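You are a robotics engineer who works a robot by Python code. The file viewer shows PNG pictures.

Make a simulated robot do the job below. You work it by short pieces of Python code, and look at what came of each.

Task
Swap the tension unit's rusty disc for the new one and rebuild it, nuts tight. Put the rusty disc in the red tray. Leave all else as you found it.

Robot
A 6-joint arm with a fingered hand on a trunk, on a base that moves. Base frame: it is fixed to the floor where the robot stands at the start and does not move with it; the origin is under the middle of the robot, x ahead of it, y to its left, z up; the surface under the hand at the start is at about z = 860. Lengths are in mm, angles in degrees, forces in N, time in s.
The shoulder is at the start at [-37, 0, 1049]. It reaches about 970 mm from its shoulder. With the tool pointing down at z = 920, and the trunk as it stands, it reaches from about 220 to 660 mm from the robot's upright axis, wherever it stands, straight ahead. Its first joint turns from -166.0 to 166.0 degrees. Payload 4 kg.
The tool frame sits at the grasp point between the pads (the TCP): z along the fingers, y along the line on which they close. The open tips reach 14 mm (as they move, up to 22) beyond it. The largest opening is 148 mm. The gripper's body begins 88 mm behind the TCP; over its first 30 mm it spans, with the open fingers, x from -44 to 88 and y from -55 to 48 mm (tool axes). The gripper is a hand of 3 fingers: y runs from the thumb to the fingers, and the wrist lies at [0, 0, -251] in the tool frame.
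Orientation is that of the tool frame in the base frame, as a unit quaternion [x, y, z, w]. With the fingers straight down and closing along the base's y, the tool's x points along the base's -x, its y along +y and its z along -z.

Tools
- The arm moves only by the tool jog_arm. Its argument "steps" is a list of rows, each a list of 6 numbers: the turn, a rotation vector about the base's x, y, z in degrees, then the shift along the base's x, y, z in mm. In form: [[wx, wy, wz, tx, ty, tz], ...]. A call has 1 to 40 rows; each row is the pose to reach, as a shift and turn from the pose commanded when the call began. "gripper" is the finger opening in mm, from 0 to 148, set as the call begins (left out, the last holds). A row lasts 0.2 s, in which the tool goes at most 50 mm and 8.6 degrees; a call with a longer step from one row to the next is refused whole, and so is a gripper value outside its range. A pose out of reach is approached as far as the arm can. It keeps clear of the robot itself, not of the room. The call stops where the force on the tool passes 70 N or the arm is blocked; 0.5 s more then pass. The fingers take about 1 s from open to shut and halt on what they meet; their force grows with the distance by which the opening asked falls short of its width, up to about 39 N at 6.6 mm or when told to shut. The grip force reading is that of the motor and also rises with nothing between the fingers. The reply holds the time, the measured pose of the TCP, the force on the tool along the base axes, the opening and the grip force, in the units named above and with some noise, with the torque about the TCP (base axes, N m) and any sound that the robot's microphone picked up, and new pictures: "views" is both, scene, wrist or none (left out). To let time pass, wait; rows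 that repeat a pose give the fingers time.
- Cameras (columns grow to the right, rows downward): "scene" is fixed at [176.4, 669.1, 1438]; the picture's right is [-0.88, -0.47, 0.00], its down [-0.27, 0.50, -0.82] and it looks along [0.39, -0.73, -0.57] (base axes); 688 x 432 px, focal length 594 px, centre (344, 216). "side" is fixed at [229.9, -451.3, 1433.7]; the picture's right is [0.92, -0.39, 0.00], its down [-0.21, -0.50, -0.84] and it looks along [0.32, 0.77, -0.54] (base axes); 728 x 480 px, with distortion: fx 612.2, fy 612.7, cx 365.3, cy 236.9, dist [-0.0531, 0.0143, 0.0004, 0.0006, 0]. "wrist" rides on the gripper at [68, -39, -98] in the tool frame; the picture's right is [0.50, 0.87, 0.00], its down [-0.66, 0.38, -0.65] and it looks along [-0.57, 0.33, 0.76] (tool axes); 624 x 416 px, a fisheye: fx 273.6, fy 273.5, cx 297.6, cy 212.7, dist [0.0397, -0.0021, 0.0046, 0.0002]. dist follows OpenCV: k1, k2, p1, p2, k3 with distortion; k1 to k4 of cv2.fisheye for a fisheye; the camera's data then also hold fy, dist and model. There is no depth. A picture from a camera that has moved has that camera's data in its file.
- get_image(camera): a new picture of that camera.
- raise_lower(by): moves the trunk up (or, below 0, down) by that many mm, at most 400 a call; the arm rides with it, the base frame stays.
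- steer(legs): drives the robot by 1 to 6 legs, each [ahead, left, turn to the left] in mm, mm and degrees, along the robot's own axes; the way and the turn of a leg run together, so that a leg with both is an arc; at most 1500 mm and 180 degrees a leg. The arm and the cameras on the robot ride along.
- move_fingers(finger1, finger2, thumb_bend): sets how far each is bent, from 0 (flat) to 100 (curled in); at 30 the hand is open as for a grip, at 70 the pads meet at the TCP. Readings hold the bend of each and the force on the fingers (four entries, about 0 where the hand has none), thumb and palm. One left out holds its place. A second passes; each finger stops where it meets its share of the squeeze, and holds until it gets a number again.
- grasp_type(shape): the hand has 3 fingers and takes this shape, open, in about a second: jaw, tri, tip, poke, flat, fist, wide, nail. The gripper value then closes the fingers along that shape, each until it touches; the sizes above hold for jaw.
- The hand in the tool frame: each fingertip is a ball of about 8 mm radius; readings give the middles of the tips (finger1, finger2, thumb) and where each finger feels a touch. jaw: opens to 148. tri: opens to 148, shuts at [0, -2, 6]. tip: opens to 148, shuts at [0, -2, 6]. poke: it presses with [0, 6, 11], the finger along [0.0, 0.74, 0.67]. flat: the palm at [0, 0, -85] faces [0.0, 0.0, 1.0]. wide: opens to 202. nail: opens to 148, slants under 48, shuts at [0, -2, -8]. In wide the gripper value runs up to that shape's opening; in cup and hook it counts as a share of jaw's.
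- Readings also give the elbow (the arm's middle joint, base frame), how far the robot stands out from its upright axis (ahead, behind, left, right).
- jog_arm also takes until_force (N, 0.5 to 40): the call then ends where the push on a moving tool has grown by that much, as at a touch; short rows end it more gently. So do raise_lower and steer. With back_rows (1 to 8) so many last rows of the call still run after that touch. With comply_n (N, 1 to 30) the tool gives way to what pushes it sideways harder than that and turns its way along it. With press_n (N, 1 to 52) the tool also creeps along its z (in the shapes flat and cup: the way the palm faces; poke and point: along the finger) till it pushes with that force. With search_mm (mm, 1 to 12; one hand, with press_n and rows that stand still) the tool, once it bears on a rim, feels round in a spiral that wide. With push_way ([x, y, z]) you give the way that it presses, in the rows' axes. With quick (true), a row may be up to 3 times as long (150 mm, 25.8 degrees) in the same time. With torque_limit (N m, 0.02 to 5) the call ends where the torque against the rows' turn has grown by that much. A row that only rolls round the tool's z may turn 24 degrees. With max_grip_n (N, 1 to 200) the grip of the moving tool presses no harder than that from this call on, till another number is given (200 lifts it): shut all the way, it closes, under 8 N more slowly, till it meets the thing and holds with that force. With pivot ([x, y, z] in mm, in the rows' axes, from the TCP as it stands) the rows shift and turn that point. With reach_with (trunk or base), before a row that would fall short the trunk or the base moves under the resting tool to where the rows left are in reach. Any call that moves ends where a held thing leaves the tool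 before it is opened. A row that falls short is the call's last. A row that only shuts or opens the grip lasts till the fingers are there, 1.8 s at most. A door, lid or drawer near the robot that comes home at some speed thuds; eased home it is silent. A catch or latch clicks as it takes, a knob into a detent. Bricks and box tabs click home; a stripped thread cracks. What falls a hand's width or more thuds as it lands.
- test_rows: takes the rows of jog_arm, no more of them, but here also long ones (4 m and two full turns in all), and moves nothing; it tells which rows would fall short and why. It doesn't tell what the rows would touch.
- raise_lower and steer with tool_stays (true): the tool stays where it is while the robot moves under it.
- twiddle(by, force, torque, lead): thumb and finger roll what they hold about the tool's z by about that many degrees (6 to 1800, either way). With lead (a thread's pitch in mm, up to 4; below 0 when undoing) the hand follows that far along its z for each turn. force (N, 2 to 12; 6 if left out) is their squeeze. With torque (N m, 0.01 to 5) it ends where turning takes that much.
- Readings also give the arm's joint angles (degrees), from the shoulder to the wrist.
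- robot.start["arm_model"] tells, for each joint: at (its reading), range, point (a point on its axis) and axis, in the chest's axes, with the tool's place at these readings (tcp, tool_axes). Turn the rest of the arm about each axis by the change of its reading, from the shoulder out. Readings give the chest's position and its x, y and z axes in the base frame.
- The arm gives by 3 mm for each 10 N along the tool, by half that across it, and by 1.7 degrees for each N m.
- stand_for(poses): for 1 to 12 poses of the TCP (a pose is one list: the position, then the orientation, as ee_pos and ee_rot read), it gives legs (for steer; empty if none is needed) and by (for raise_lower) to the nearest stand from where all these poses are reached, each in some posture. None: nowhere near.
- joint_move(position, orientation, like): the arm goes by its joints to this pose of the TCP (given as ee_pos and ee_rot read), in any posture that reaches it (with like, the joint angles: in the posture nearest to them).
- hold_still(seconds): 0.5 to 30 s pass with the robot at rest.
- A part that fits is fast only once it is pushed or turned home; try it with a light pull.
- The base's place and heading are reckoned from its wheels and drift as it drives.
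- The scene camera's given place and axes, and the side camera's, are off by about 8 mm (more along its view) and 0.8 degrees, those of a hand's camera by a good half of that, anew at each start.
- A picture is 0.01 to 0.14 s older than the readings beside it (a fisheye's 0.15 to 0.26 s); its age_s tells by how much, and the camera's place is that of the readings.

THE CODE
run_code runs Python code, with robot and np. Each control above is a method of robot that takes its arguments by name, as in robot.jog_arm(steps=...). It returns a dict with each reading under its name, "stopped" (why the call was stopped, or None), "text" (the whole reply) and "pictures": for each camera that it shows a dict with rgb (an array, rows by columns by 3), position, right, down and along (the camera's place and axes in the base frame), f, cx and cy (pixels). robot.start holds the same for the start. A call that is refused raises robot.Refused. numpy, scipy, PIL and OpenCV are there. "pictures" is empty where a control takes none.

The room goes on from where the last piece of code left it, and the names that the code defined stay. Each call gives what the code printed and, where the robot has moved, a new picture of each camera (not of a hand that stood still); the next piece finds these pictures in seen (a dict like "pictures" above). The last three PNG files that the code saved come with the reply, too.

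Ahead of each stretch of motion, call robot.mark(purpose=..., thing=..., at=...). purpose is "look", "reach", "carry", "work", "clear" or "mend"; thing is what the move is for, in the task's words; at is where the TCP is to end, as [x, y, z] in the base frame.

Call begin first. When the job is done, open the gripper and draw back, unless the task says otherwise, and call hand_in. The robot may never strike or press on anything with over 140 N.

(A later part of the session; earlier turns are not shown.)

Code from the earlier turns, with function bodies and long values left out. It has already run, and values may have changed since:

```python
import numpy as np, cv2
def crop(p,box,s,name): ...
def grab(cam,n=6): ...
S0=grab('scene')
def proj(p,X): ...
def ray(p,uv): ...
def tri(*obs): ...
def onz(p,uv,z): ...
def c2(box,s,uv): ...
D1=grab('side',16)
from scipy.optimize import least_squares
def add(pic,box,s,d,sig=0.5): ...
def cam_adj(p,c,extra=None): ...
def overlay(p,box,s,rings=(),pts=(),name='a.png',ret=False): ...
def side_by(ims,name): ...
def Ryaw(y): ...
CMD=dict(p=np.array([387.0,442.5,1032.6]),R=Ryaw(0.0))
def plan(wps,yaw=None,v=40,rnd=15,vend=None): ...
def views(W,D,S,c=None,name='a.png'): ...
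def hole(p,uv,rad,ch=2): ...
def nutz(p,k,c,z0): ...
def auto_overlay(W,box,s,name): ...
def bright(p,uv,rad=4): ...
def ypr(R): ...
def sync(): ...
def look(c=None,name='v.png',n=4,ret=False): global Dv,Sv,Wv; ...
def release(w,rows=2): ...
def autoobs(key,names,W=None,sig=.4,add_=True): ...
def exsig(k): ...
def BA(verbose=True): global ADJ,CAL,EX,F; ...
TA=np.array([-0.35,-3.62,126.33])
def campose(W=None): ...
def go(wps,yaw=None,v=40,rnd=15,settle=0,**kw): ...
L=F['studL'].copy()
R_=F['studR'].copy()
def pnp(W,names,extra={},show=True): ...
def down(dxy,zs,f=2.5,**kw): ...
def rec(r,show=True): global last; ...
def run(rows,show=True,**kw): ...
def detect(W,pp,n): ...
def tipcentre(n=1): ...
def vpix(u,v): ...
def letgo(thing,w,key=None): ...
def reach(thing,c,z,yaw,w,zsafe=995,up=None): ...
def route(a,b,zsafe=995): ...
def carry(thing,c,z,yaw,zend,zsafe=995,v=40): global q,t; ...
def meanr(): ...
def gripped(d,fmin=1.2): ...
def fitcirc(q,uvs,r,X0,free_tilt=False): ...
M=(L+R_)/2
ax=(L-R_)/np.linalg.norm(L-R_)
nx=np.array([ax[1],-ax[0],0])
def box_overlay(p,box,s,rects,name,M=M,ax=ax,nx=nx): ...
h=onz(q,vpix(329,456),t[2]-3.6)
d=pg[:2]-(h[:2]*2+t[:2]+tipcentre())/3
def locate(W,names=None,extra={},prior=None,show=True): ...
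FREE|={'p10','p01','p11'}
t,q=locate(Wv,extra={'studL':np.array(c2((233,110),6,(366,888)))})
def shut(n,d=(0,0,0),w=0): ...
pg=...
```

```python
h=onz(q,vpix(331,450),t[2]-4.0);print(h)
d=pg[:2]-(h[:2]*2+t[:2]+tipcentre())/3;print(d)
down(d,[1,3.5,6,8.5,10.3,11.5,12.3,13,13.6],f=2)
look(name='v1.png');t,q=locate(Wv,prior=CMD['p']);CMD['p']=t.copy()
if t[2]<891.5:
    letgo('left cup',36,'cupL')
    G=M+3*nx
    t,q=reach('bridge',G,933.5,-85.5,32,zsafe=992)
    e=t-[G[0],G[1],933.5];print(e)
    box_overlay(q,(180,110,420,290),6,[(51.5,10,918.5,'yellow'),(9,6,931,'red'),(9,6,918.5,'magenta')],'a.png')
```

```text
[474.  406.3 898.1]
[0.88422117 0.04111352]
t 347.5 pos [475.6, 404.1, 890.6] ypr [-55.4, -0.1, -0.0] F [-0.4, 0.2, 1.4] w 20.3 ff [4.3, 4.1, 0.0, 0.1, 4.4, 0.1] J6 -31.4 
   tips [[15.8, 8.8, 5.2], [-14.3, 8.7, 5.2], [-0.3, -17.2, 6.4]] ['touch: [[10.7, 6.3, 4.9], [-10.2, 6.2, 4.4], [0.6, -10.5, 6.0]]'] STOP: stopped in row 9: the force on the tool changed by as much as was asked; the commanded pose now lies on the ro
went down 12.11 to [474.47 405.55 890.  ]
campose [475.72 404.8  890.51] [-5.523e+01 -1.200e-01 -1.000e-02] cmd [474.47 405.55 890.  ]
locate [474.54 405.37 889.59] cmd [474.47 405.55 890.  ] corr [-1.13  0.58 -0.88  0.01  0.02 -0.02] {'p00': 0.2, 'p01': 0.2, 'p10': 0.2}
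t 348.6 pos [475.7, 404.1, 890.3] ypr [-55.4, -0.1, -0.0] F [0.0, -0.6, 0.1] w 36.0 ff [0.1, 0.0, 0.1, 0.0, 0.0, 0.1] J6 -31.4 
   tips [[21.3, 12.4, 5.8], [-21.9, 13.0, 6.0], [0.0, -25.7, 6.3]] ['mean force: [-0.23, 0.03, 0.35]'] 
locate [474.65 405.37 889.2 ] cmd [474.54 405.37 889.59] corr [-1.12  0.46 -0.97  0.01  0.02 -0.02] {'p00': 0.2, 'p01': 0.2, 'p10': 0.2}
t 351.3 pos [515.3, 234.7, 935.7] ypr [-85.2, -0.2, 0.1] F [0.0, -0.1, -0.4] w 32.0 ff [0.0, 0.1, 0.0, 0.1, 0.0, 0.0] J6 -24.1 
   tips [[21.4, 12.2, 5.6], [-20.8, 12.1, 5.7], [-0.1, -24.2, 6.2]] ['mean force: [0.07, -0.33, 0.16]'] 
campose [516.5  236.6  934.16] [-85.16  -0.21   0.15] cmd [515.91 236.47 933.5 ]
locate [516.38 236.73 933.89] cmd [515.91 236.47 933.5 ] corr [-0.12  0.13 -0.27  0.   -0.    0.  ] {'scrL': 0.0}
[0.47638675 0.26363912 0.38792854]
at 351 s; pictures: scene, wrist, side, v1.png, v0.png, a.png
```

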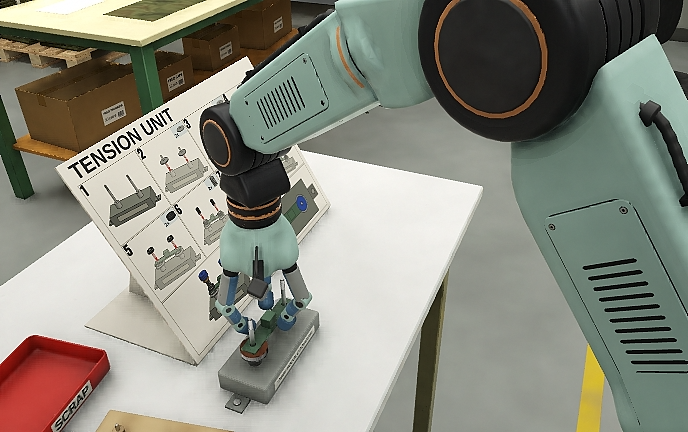

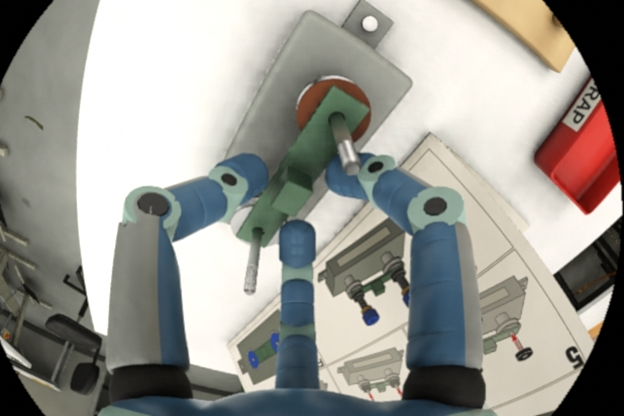

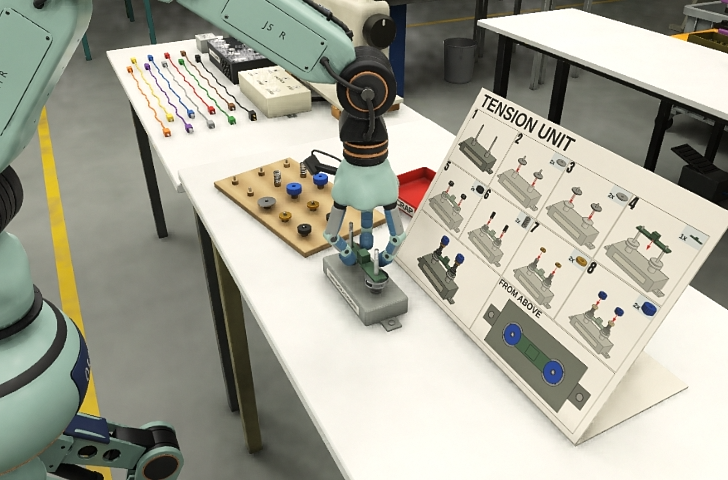

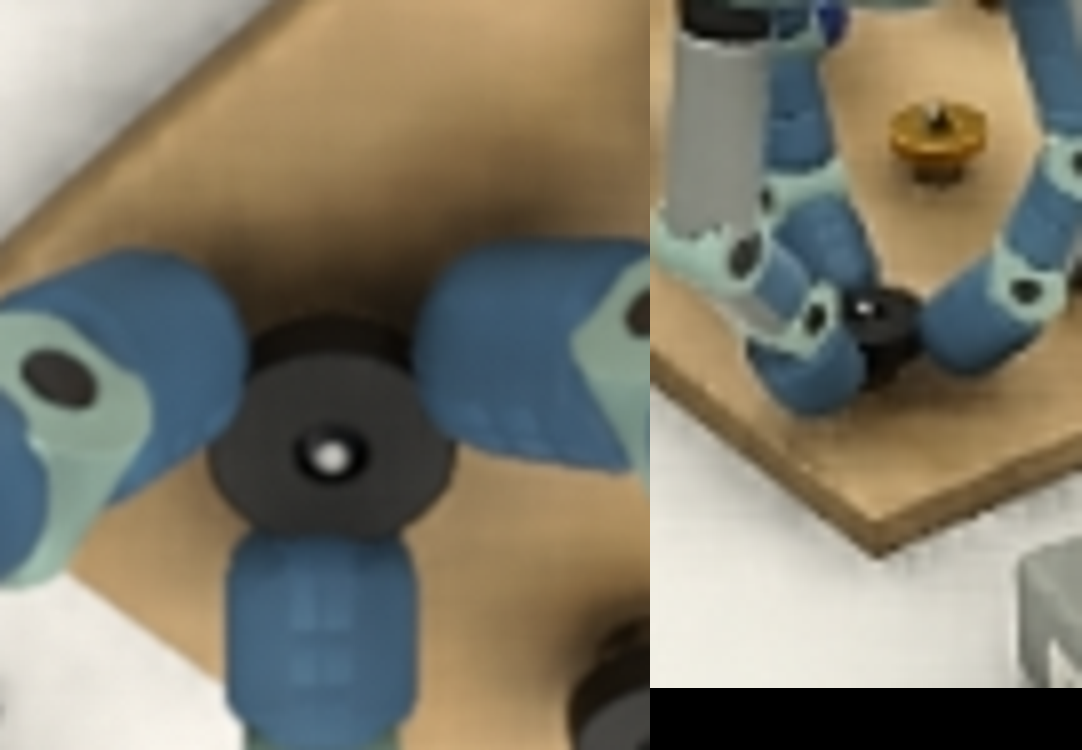

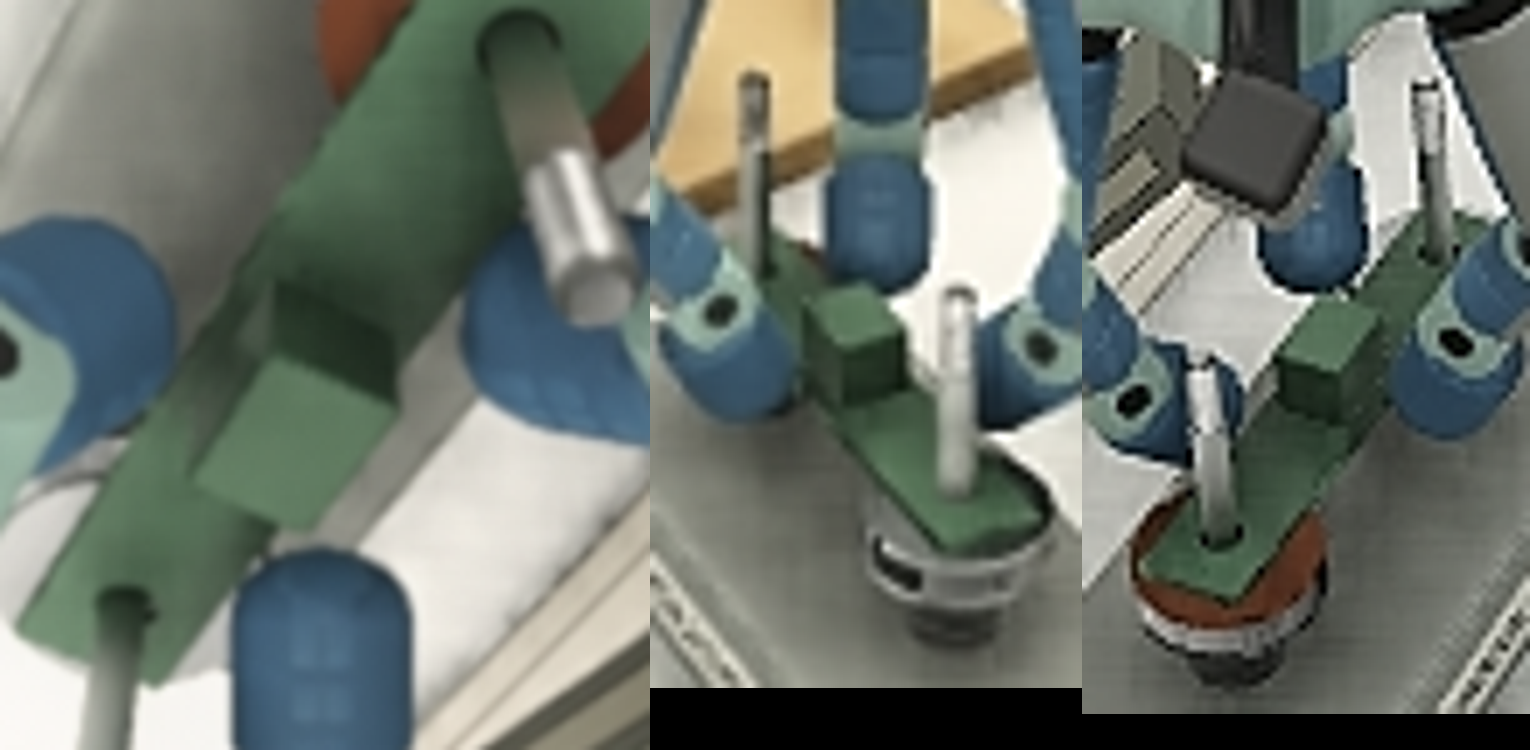

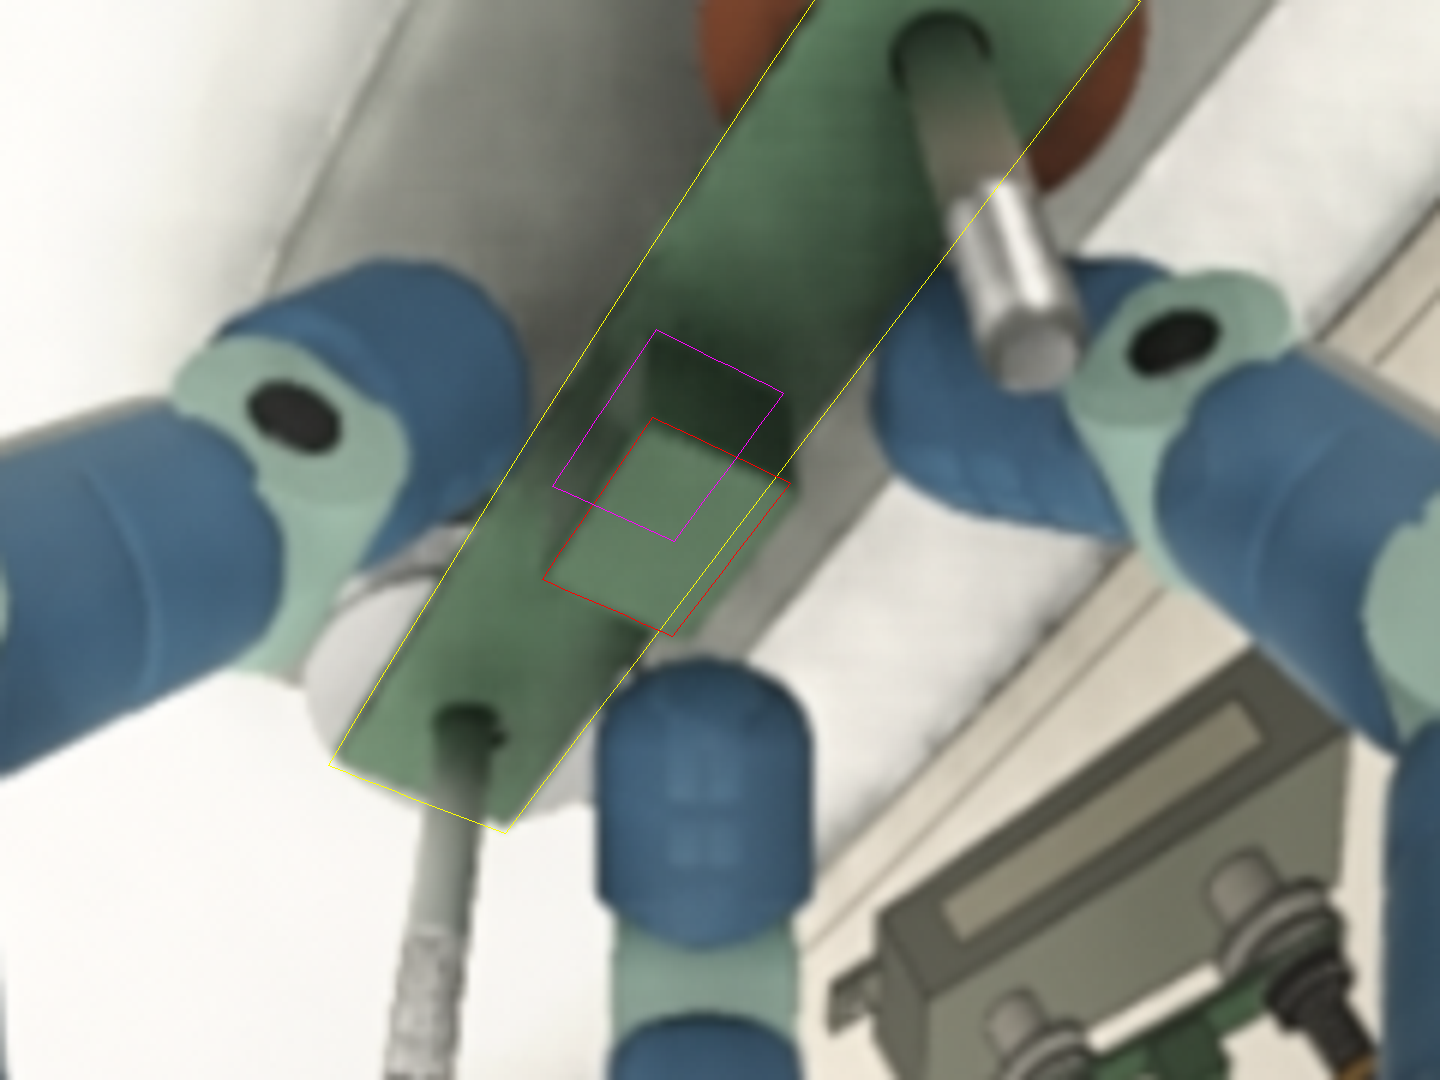

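```python
shut(7,(-0.5,-0.1,-0.4));look();WB0=Wv
t,q=locate(Wv,prior=CMD['p']);print(last['torque'])
box_overlay(q,(200,60,420,310),5,[(51.5,10,918.5,'yellow'),(9,6.5,931,'red')],'a.png')
```

```text
t 353.3 pos [515.2, 234.9, 935.3] ypr [-85.2, -0.2, 0.1] F [1.0, 0.6, 0.1] w 15.2 ff [5.3, 4.2, 0.0, 0.0, 5.6, 0.0] J6 -24.1 
   tips [[13.1, 7.6, 6.5], [-13.6, 7.4, 5.9], [-0.1, -16.1, 6.1]] ['mean force: [-0.05, 0.4, 0.71]', 'touch: [[9.1, 3.8, 5.4], [-9.0, 4.0, 5.3], [0.8, -10.7, 5.7]]'] 
campose [516.34 236.83 933.76] [-85.14  -0.23   0.16] cmd [515.65 236.5  933.29]
locate [516.1  237.27 933.61] cmd [515.65 236.5  933.29] corr [-0.25  0.43 -0.14  0.01 -0.    0.  ] {'scrL': 0.1}
[-0.01, -0.01, -0.01]
at 353 s; pictures: scene, wrist, side, v.png, a.png
```

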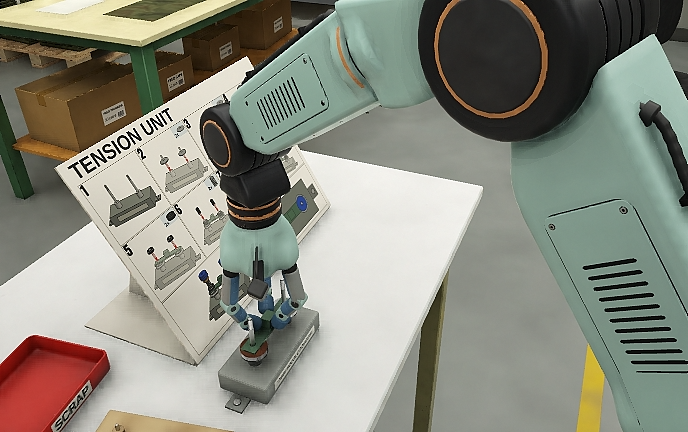

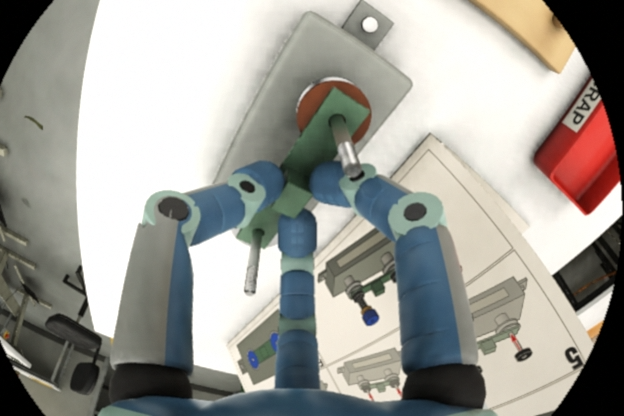

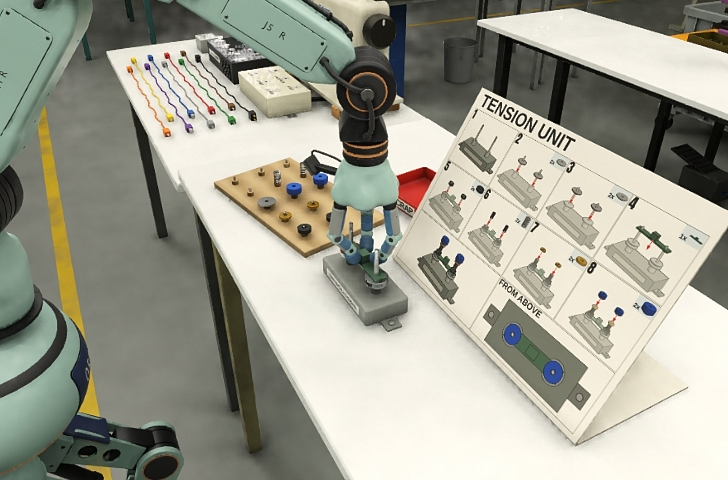

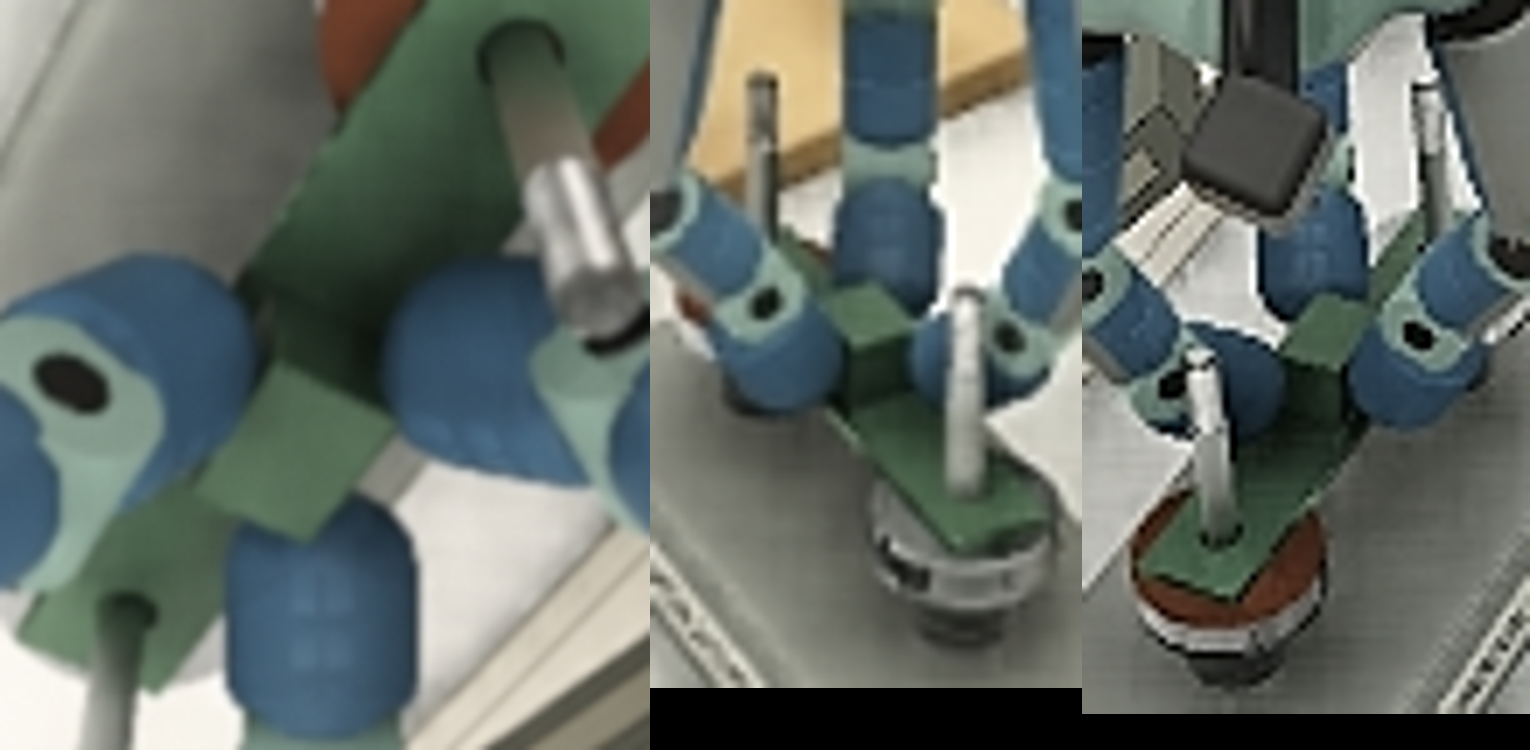

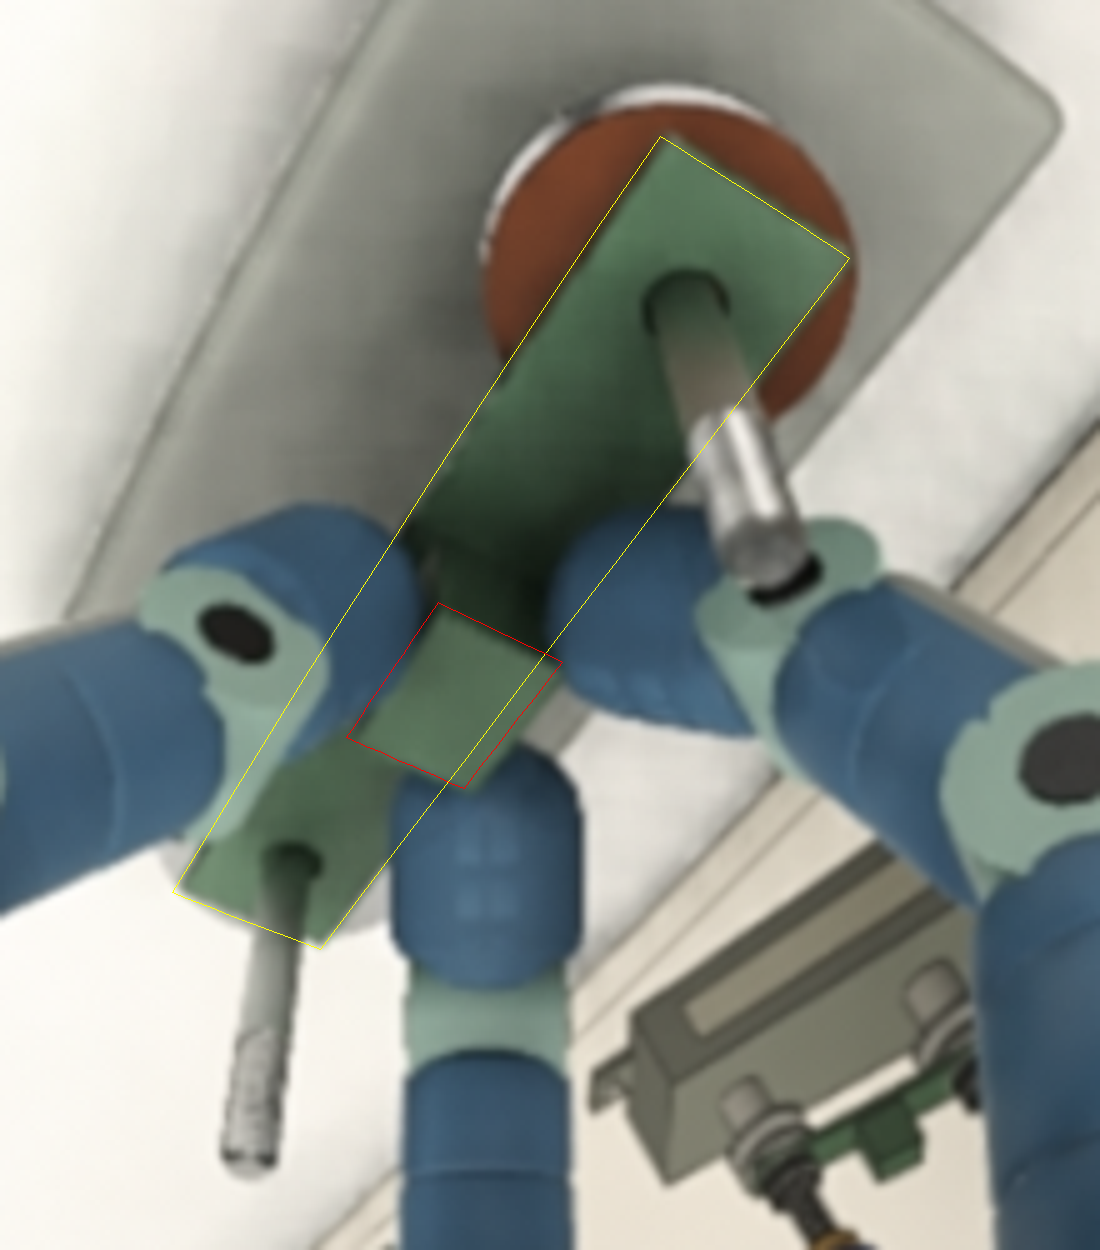

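```python
CMD['p']=(CMD['p']+t)/2
Pm=(F['p20']+F['p21'])/2;ax2=(F['p21']-F['p20']);ax2[2]=0;ax2/=np.linalg.norm(ax2);nx2=np.array([ax2[1],-ax2[0],0]);yaw2=np.degrees(np.arctan2(ax2[1],ax2[0]))-180
off=CMD['p']-M;offn=(off@nx,off@ax);print(offn,yaw2)
tg=Pm+offn[0]*nx2+offn[1]*ax2
robot.mark(purpose="carry",thing="bridge",at=[float(tg[0]),float(tg[1]),899])
r=run([[0,0,0,0,0,z] for z in (2,6,11,16,21,26,31,36,41,46,51,56)],until_force=4)
if not r['stopped']:
    p=CMD['p']
    go([(p[0],p[1],1000),(545,380,995),(tg[0],tg[1],950),(tg[0],tg[1],912)],yaw=yaw2,rnd=14,settle=2,v=32)
    look();t,q=locate(Wv,prior=CMD['p'])
    box_overlay(q,(200,60,420,310),5,[(51.5,10,t[2]-15,'yellow'),(9,6.5,t[2]-2.5,'red')],'a.png',M=Pm,ax=ax2,nx=nx2)
```

```text
(np.float64(2.995958358763701), np.float64(0.4193945369846161)) -73.60286774294147
t 356.2 pos [517.0, 235.4, 990.1] ypr [-85.2, -0.2, 0.1] F [0.4, -0.6, -0.2] w 15.3 ff [6.5, 6.0, 0.0, 0.0, 7.8, 0.0] J6 -23.9 
   tips [[13.1, 7.6, 6.5], [-13.4, 7.2, 5.9], [-0.1, -16.1, 6.1]] ['touch: [[8.8, 4.0, 6.2], [-9.2, 3.3, 5.7], [0.1, -10.7, 5.6]]'] 
t 359.3 pos [586.0, 464.6, 912.4] ypr [-73.7, -0.2, 0.0] F [-0.3, -0.5, -0.2] w 14.1 ff [4.8, 4.1, 0.0, 0.1, 6.5, 0.1] J6 -7.0 
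   tips [[13.1, 6.7, 6.8], [-14.1, 6.7, 6.0], [-0.1, -16.1, 6.1]] ['mean force: [0.15, -0.16, -0.85]', 'touch: [[9.3, 2.8, 6.4], [-8.7, 3.1, 5.5], [-0.3, -10.3, 6.5]]'] 
campose [585.4  463.13 912.45] [-7.371e+01  4.000e-02 -1.500e-01] cmd [585.54 465.35 912.  ]
locate [584.64 465.11 911.44] cmd [585.54 465.35 912.  ] corr [-0.75  1.91 -0.97  0.03  0.01  0.01] {'p00': 0.2, 'p01': 0.3, 'p10': 0.3, 'p11': 0.2}
at 359 s; pictures: scene, wrist, side, v.png, a.png
```

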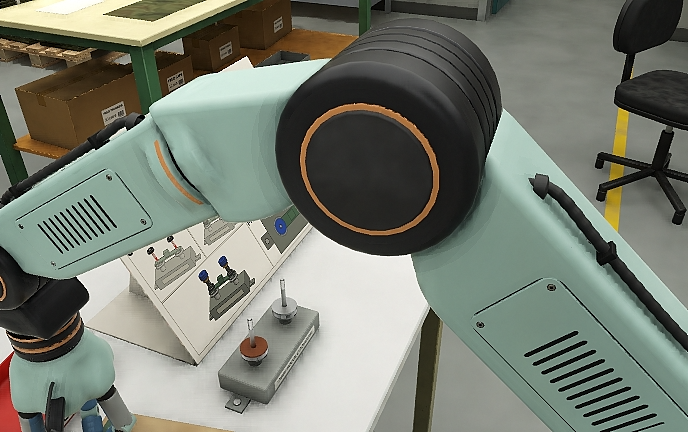

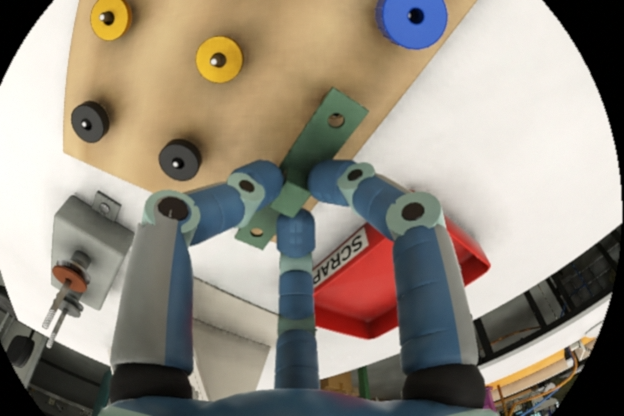

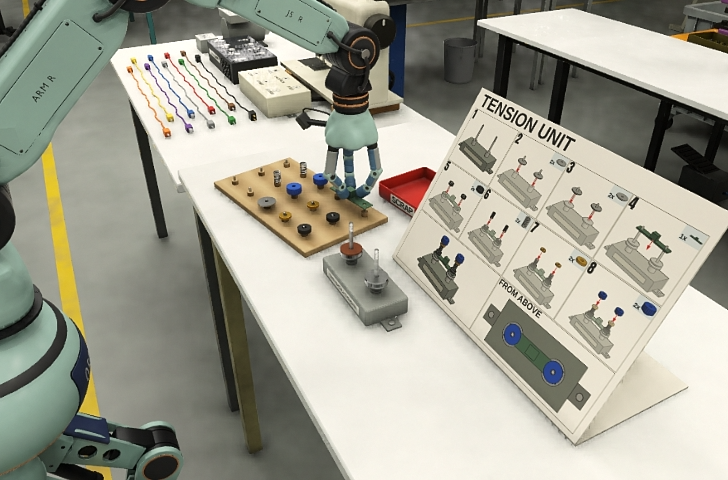

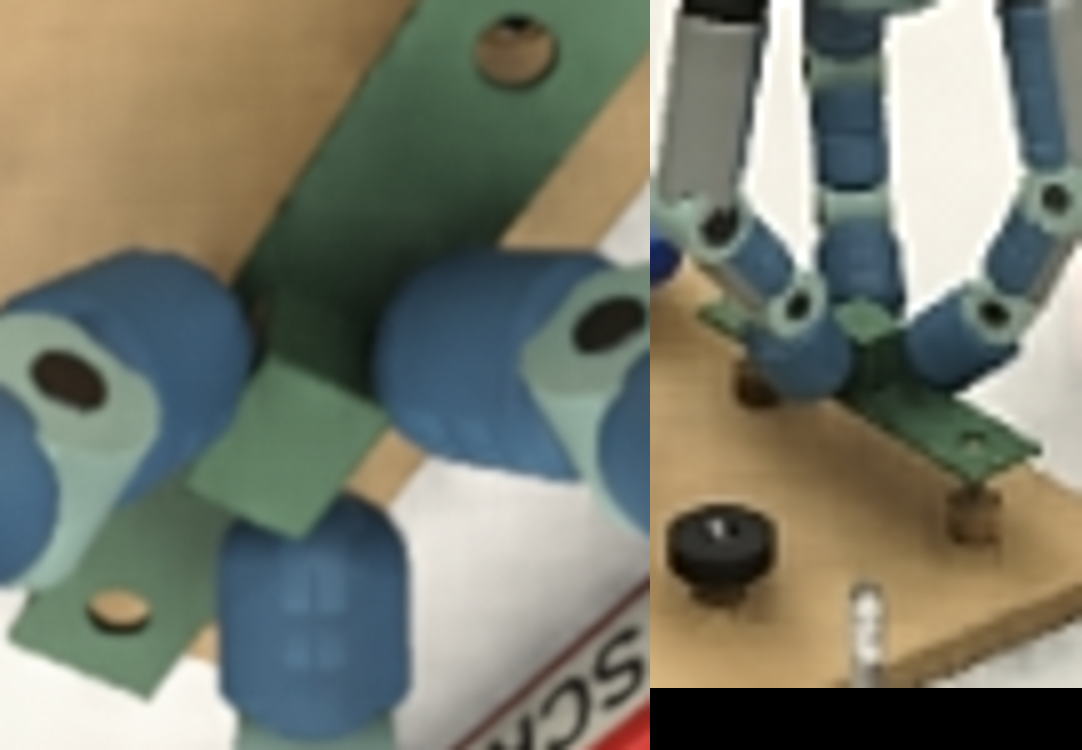

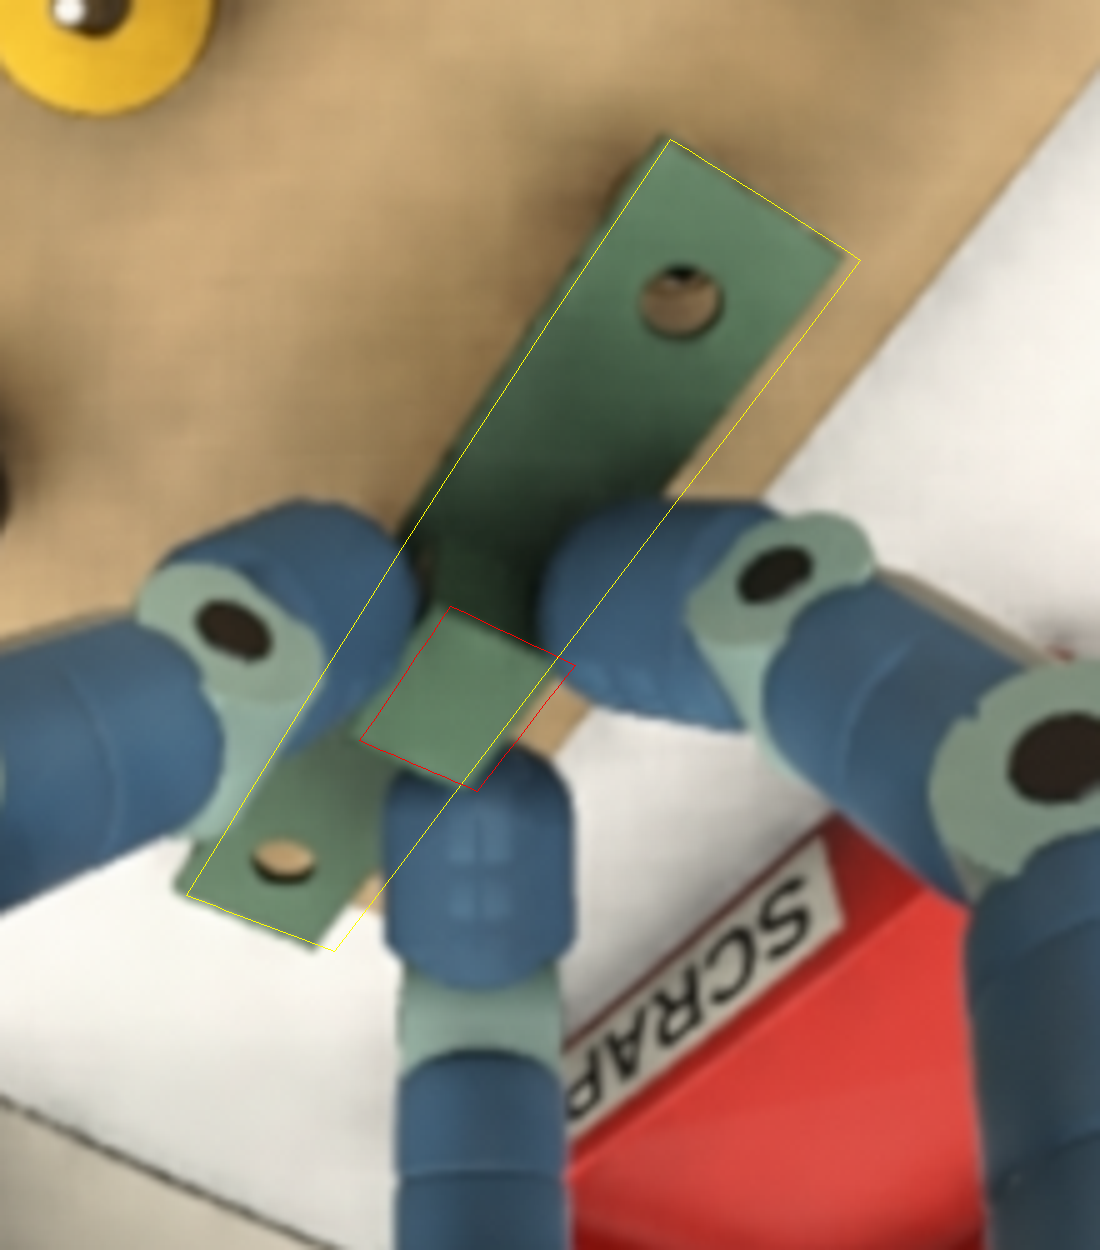

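```python
hA=onz(q,c2((200,60),5,(682,302)),t[2]-15);hB=onz(q,c2((200,60),5,(283,862)),t[2]-15)
print(hA,hB,np.linalg.norm(hA-hB),F['p21'],F['p20'])
d=(Pm-(hA+hB)/2)[:2];dy=np.degrees(np.arctan2(ax2[1],ax2[0])-np.arctan2((hA-hB)[1],(hA-hB)[0]));print(d,dy)
CMD['p']=t.copy()
def down(dxy,zs,f=2.5,dyaw=0.,**kw):
    p0=CMD['p'].copy();c0=campose()[0];R0=CMD['R']
    rows=[[0,0,float(dyaw),float(dxy[0]),float(dxy[1]),-float(z)] for z in zs]
    r=run(rows,until_force=f,**kw)
    dz=campose()[0][2]-c0[2]
    if r['stopped']: CMD['p']=p0+[dxy[0],dxy[1],dz]
    print('went down',round(-dz,2),'to',CMD['p'].round(2))
    return r
down(d,[1,3,5.5,8,10,11.3,12.2,13,13.7,14.4,15],f=2,dyaw=dy)
look();t,q=locate(Wv,prior=CMD['p']);CMD['p']=t.copy()
```

```text
[570.5 502.  896.4] [592.  425.  896.4] 79.94529379519473 [571.48822976 502.47822809 887.00108973] [594.07258176 425.7290004  886.94566043]
[1.53040576 0.60361425] 0.7962944504430197
t 362.2 pos [587.2, 464.0, 897.7] ypr [-72.8, -0.0, -0.2] F [-0.5, 0.6, 0.5] w 15.2 ff [5.3, 4.3, 0.0, 0.0, 6.9, 0.0] J6 -7.9 
   tips [[13.1, 6.7, 6.8], [-14.1, 6.7, 6.0], [-0.1, -16.1, 6.1]] ['touch: [[8.1, 3.4, 6.3], [-10.2, 3.3, 6.2], [-0.2, -10.5, 6.4]]'] STOP: stopped in row 11: the force on the tool changed by as much as was asked; the commanded pose now lies on the r
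went down 13.68 to [586.17 465.71 897.76]
campose [586.28 465.35 898.77] [-7.272e+01 -5.000e-02 -8.000e-02] cmd [586.17 465.71 897.76]
locate [586.31 465.67 897.74] cmd [586.17 465.71 897.76] corr [ 0.06  0.28 -1.    0.04 -0.   -0.03] {'p00': 0.3, 'p01': 0.4, 'p10': 0.5, 'p11': 0.1, 'p21': 0.4}
at 362 s; pictures: scene, wrist, side, v.png
```

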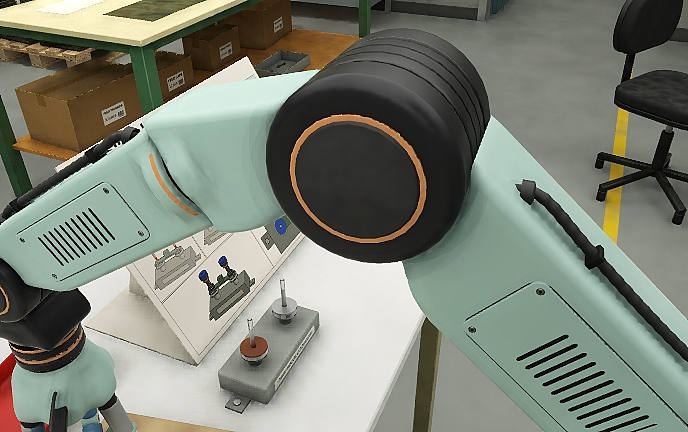

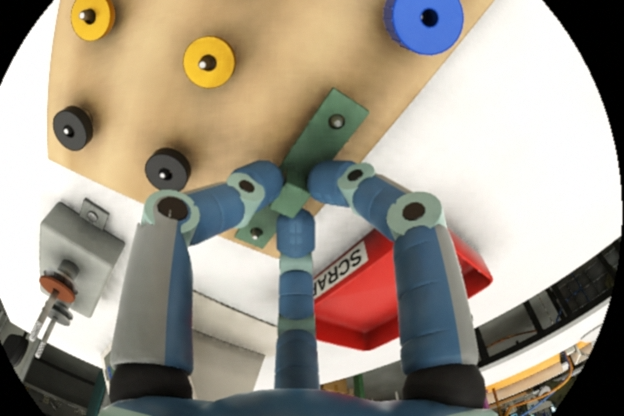

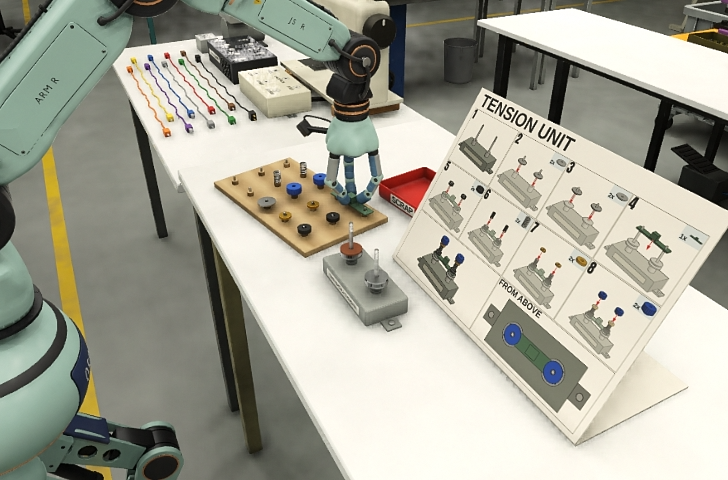

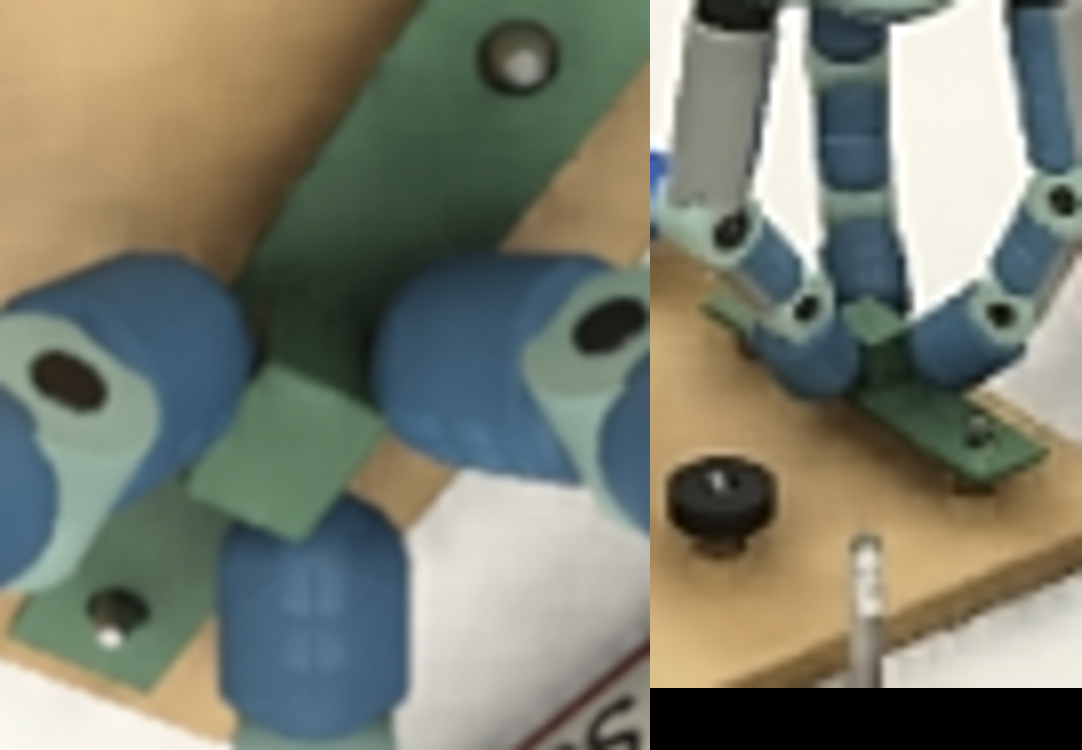

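```python
Sv=grab('scene',10);Dv=grab('side',10)
st=[(914.5,17,'lime'),(912,17,'cyan'),(906,17,'red'),(903.5,17,'magenta')]
rings=[(c,z,r,col) for c in (L,R_) for z,r,col in st]
side_by([overlay(cam_adj(Sv,CAL['S']),(234,330,274,372),19,rings,ret=True),overlay(cam_adj(Dv,CAL['D']),(334,236,368,270),22,rings,ret=True)],'a.png')
side_by([overlay(cam_adj(Sv,CAL['S']),(234,330,274,372),19,ret=True),overlay(cam_adj(Dv,CAL['D']),(334,236,368,270),22,ret=True)],'b.png')
Sa=cam_adj(S0,CAL['S']);Da=cam_adj(D1,CAL['D'])
print([onz(Sa,c2((0,320),5,uv),888) for uv in [(527,152),(165,75)]],[onz(Da,c2((205,150),6,uv),888) for uv in [(1045,193),(1318,103)]])
print(tri((ADJ['W1'],(243.5,264.5)),(Da,c2((205,150),6,(1045,193)))),tri((ADJ['W1'],(152,244)),(Sa,c2((0,320),5,(527,152)))))
overlay(ADJ['W3'],(440,150,580,300),7,name='c.png')
```

```text
[array([690.6, 350.4, 888. ]), array([796.4, 375.1, 888. ])] [array([657. , 504.1, 888. ]), array([767., 528., 888.])]
(array([649.8, 499.5, 880.8]), [10.7, 10.7]) (array([699.1, 347.5, 867.3]), [9.5, 9.5])
at 362 s; pictures: a.png, b.png, c.png
```

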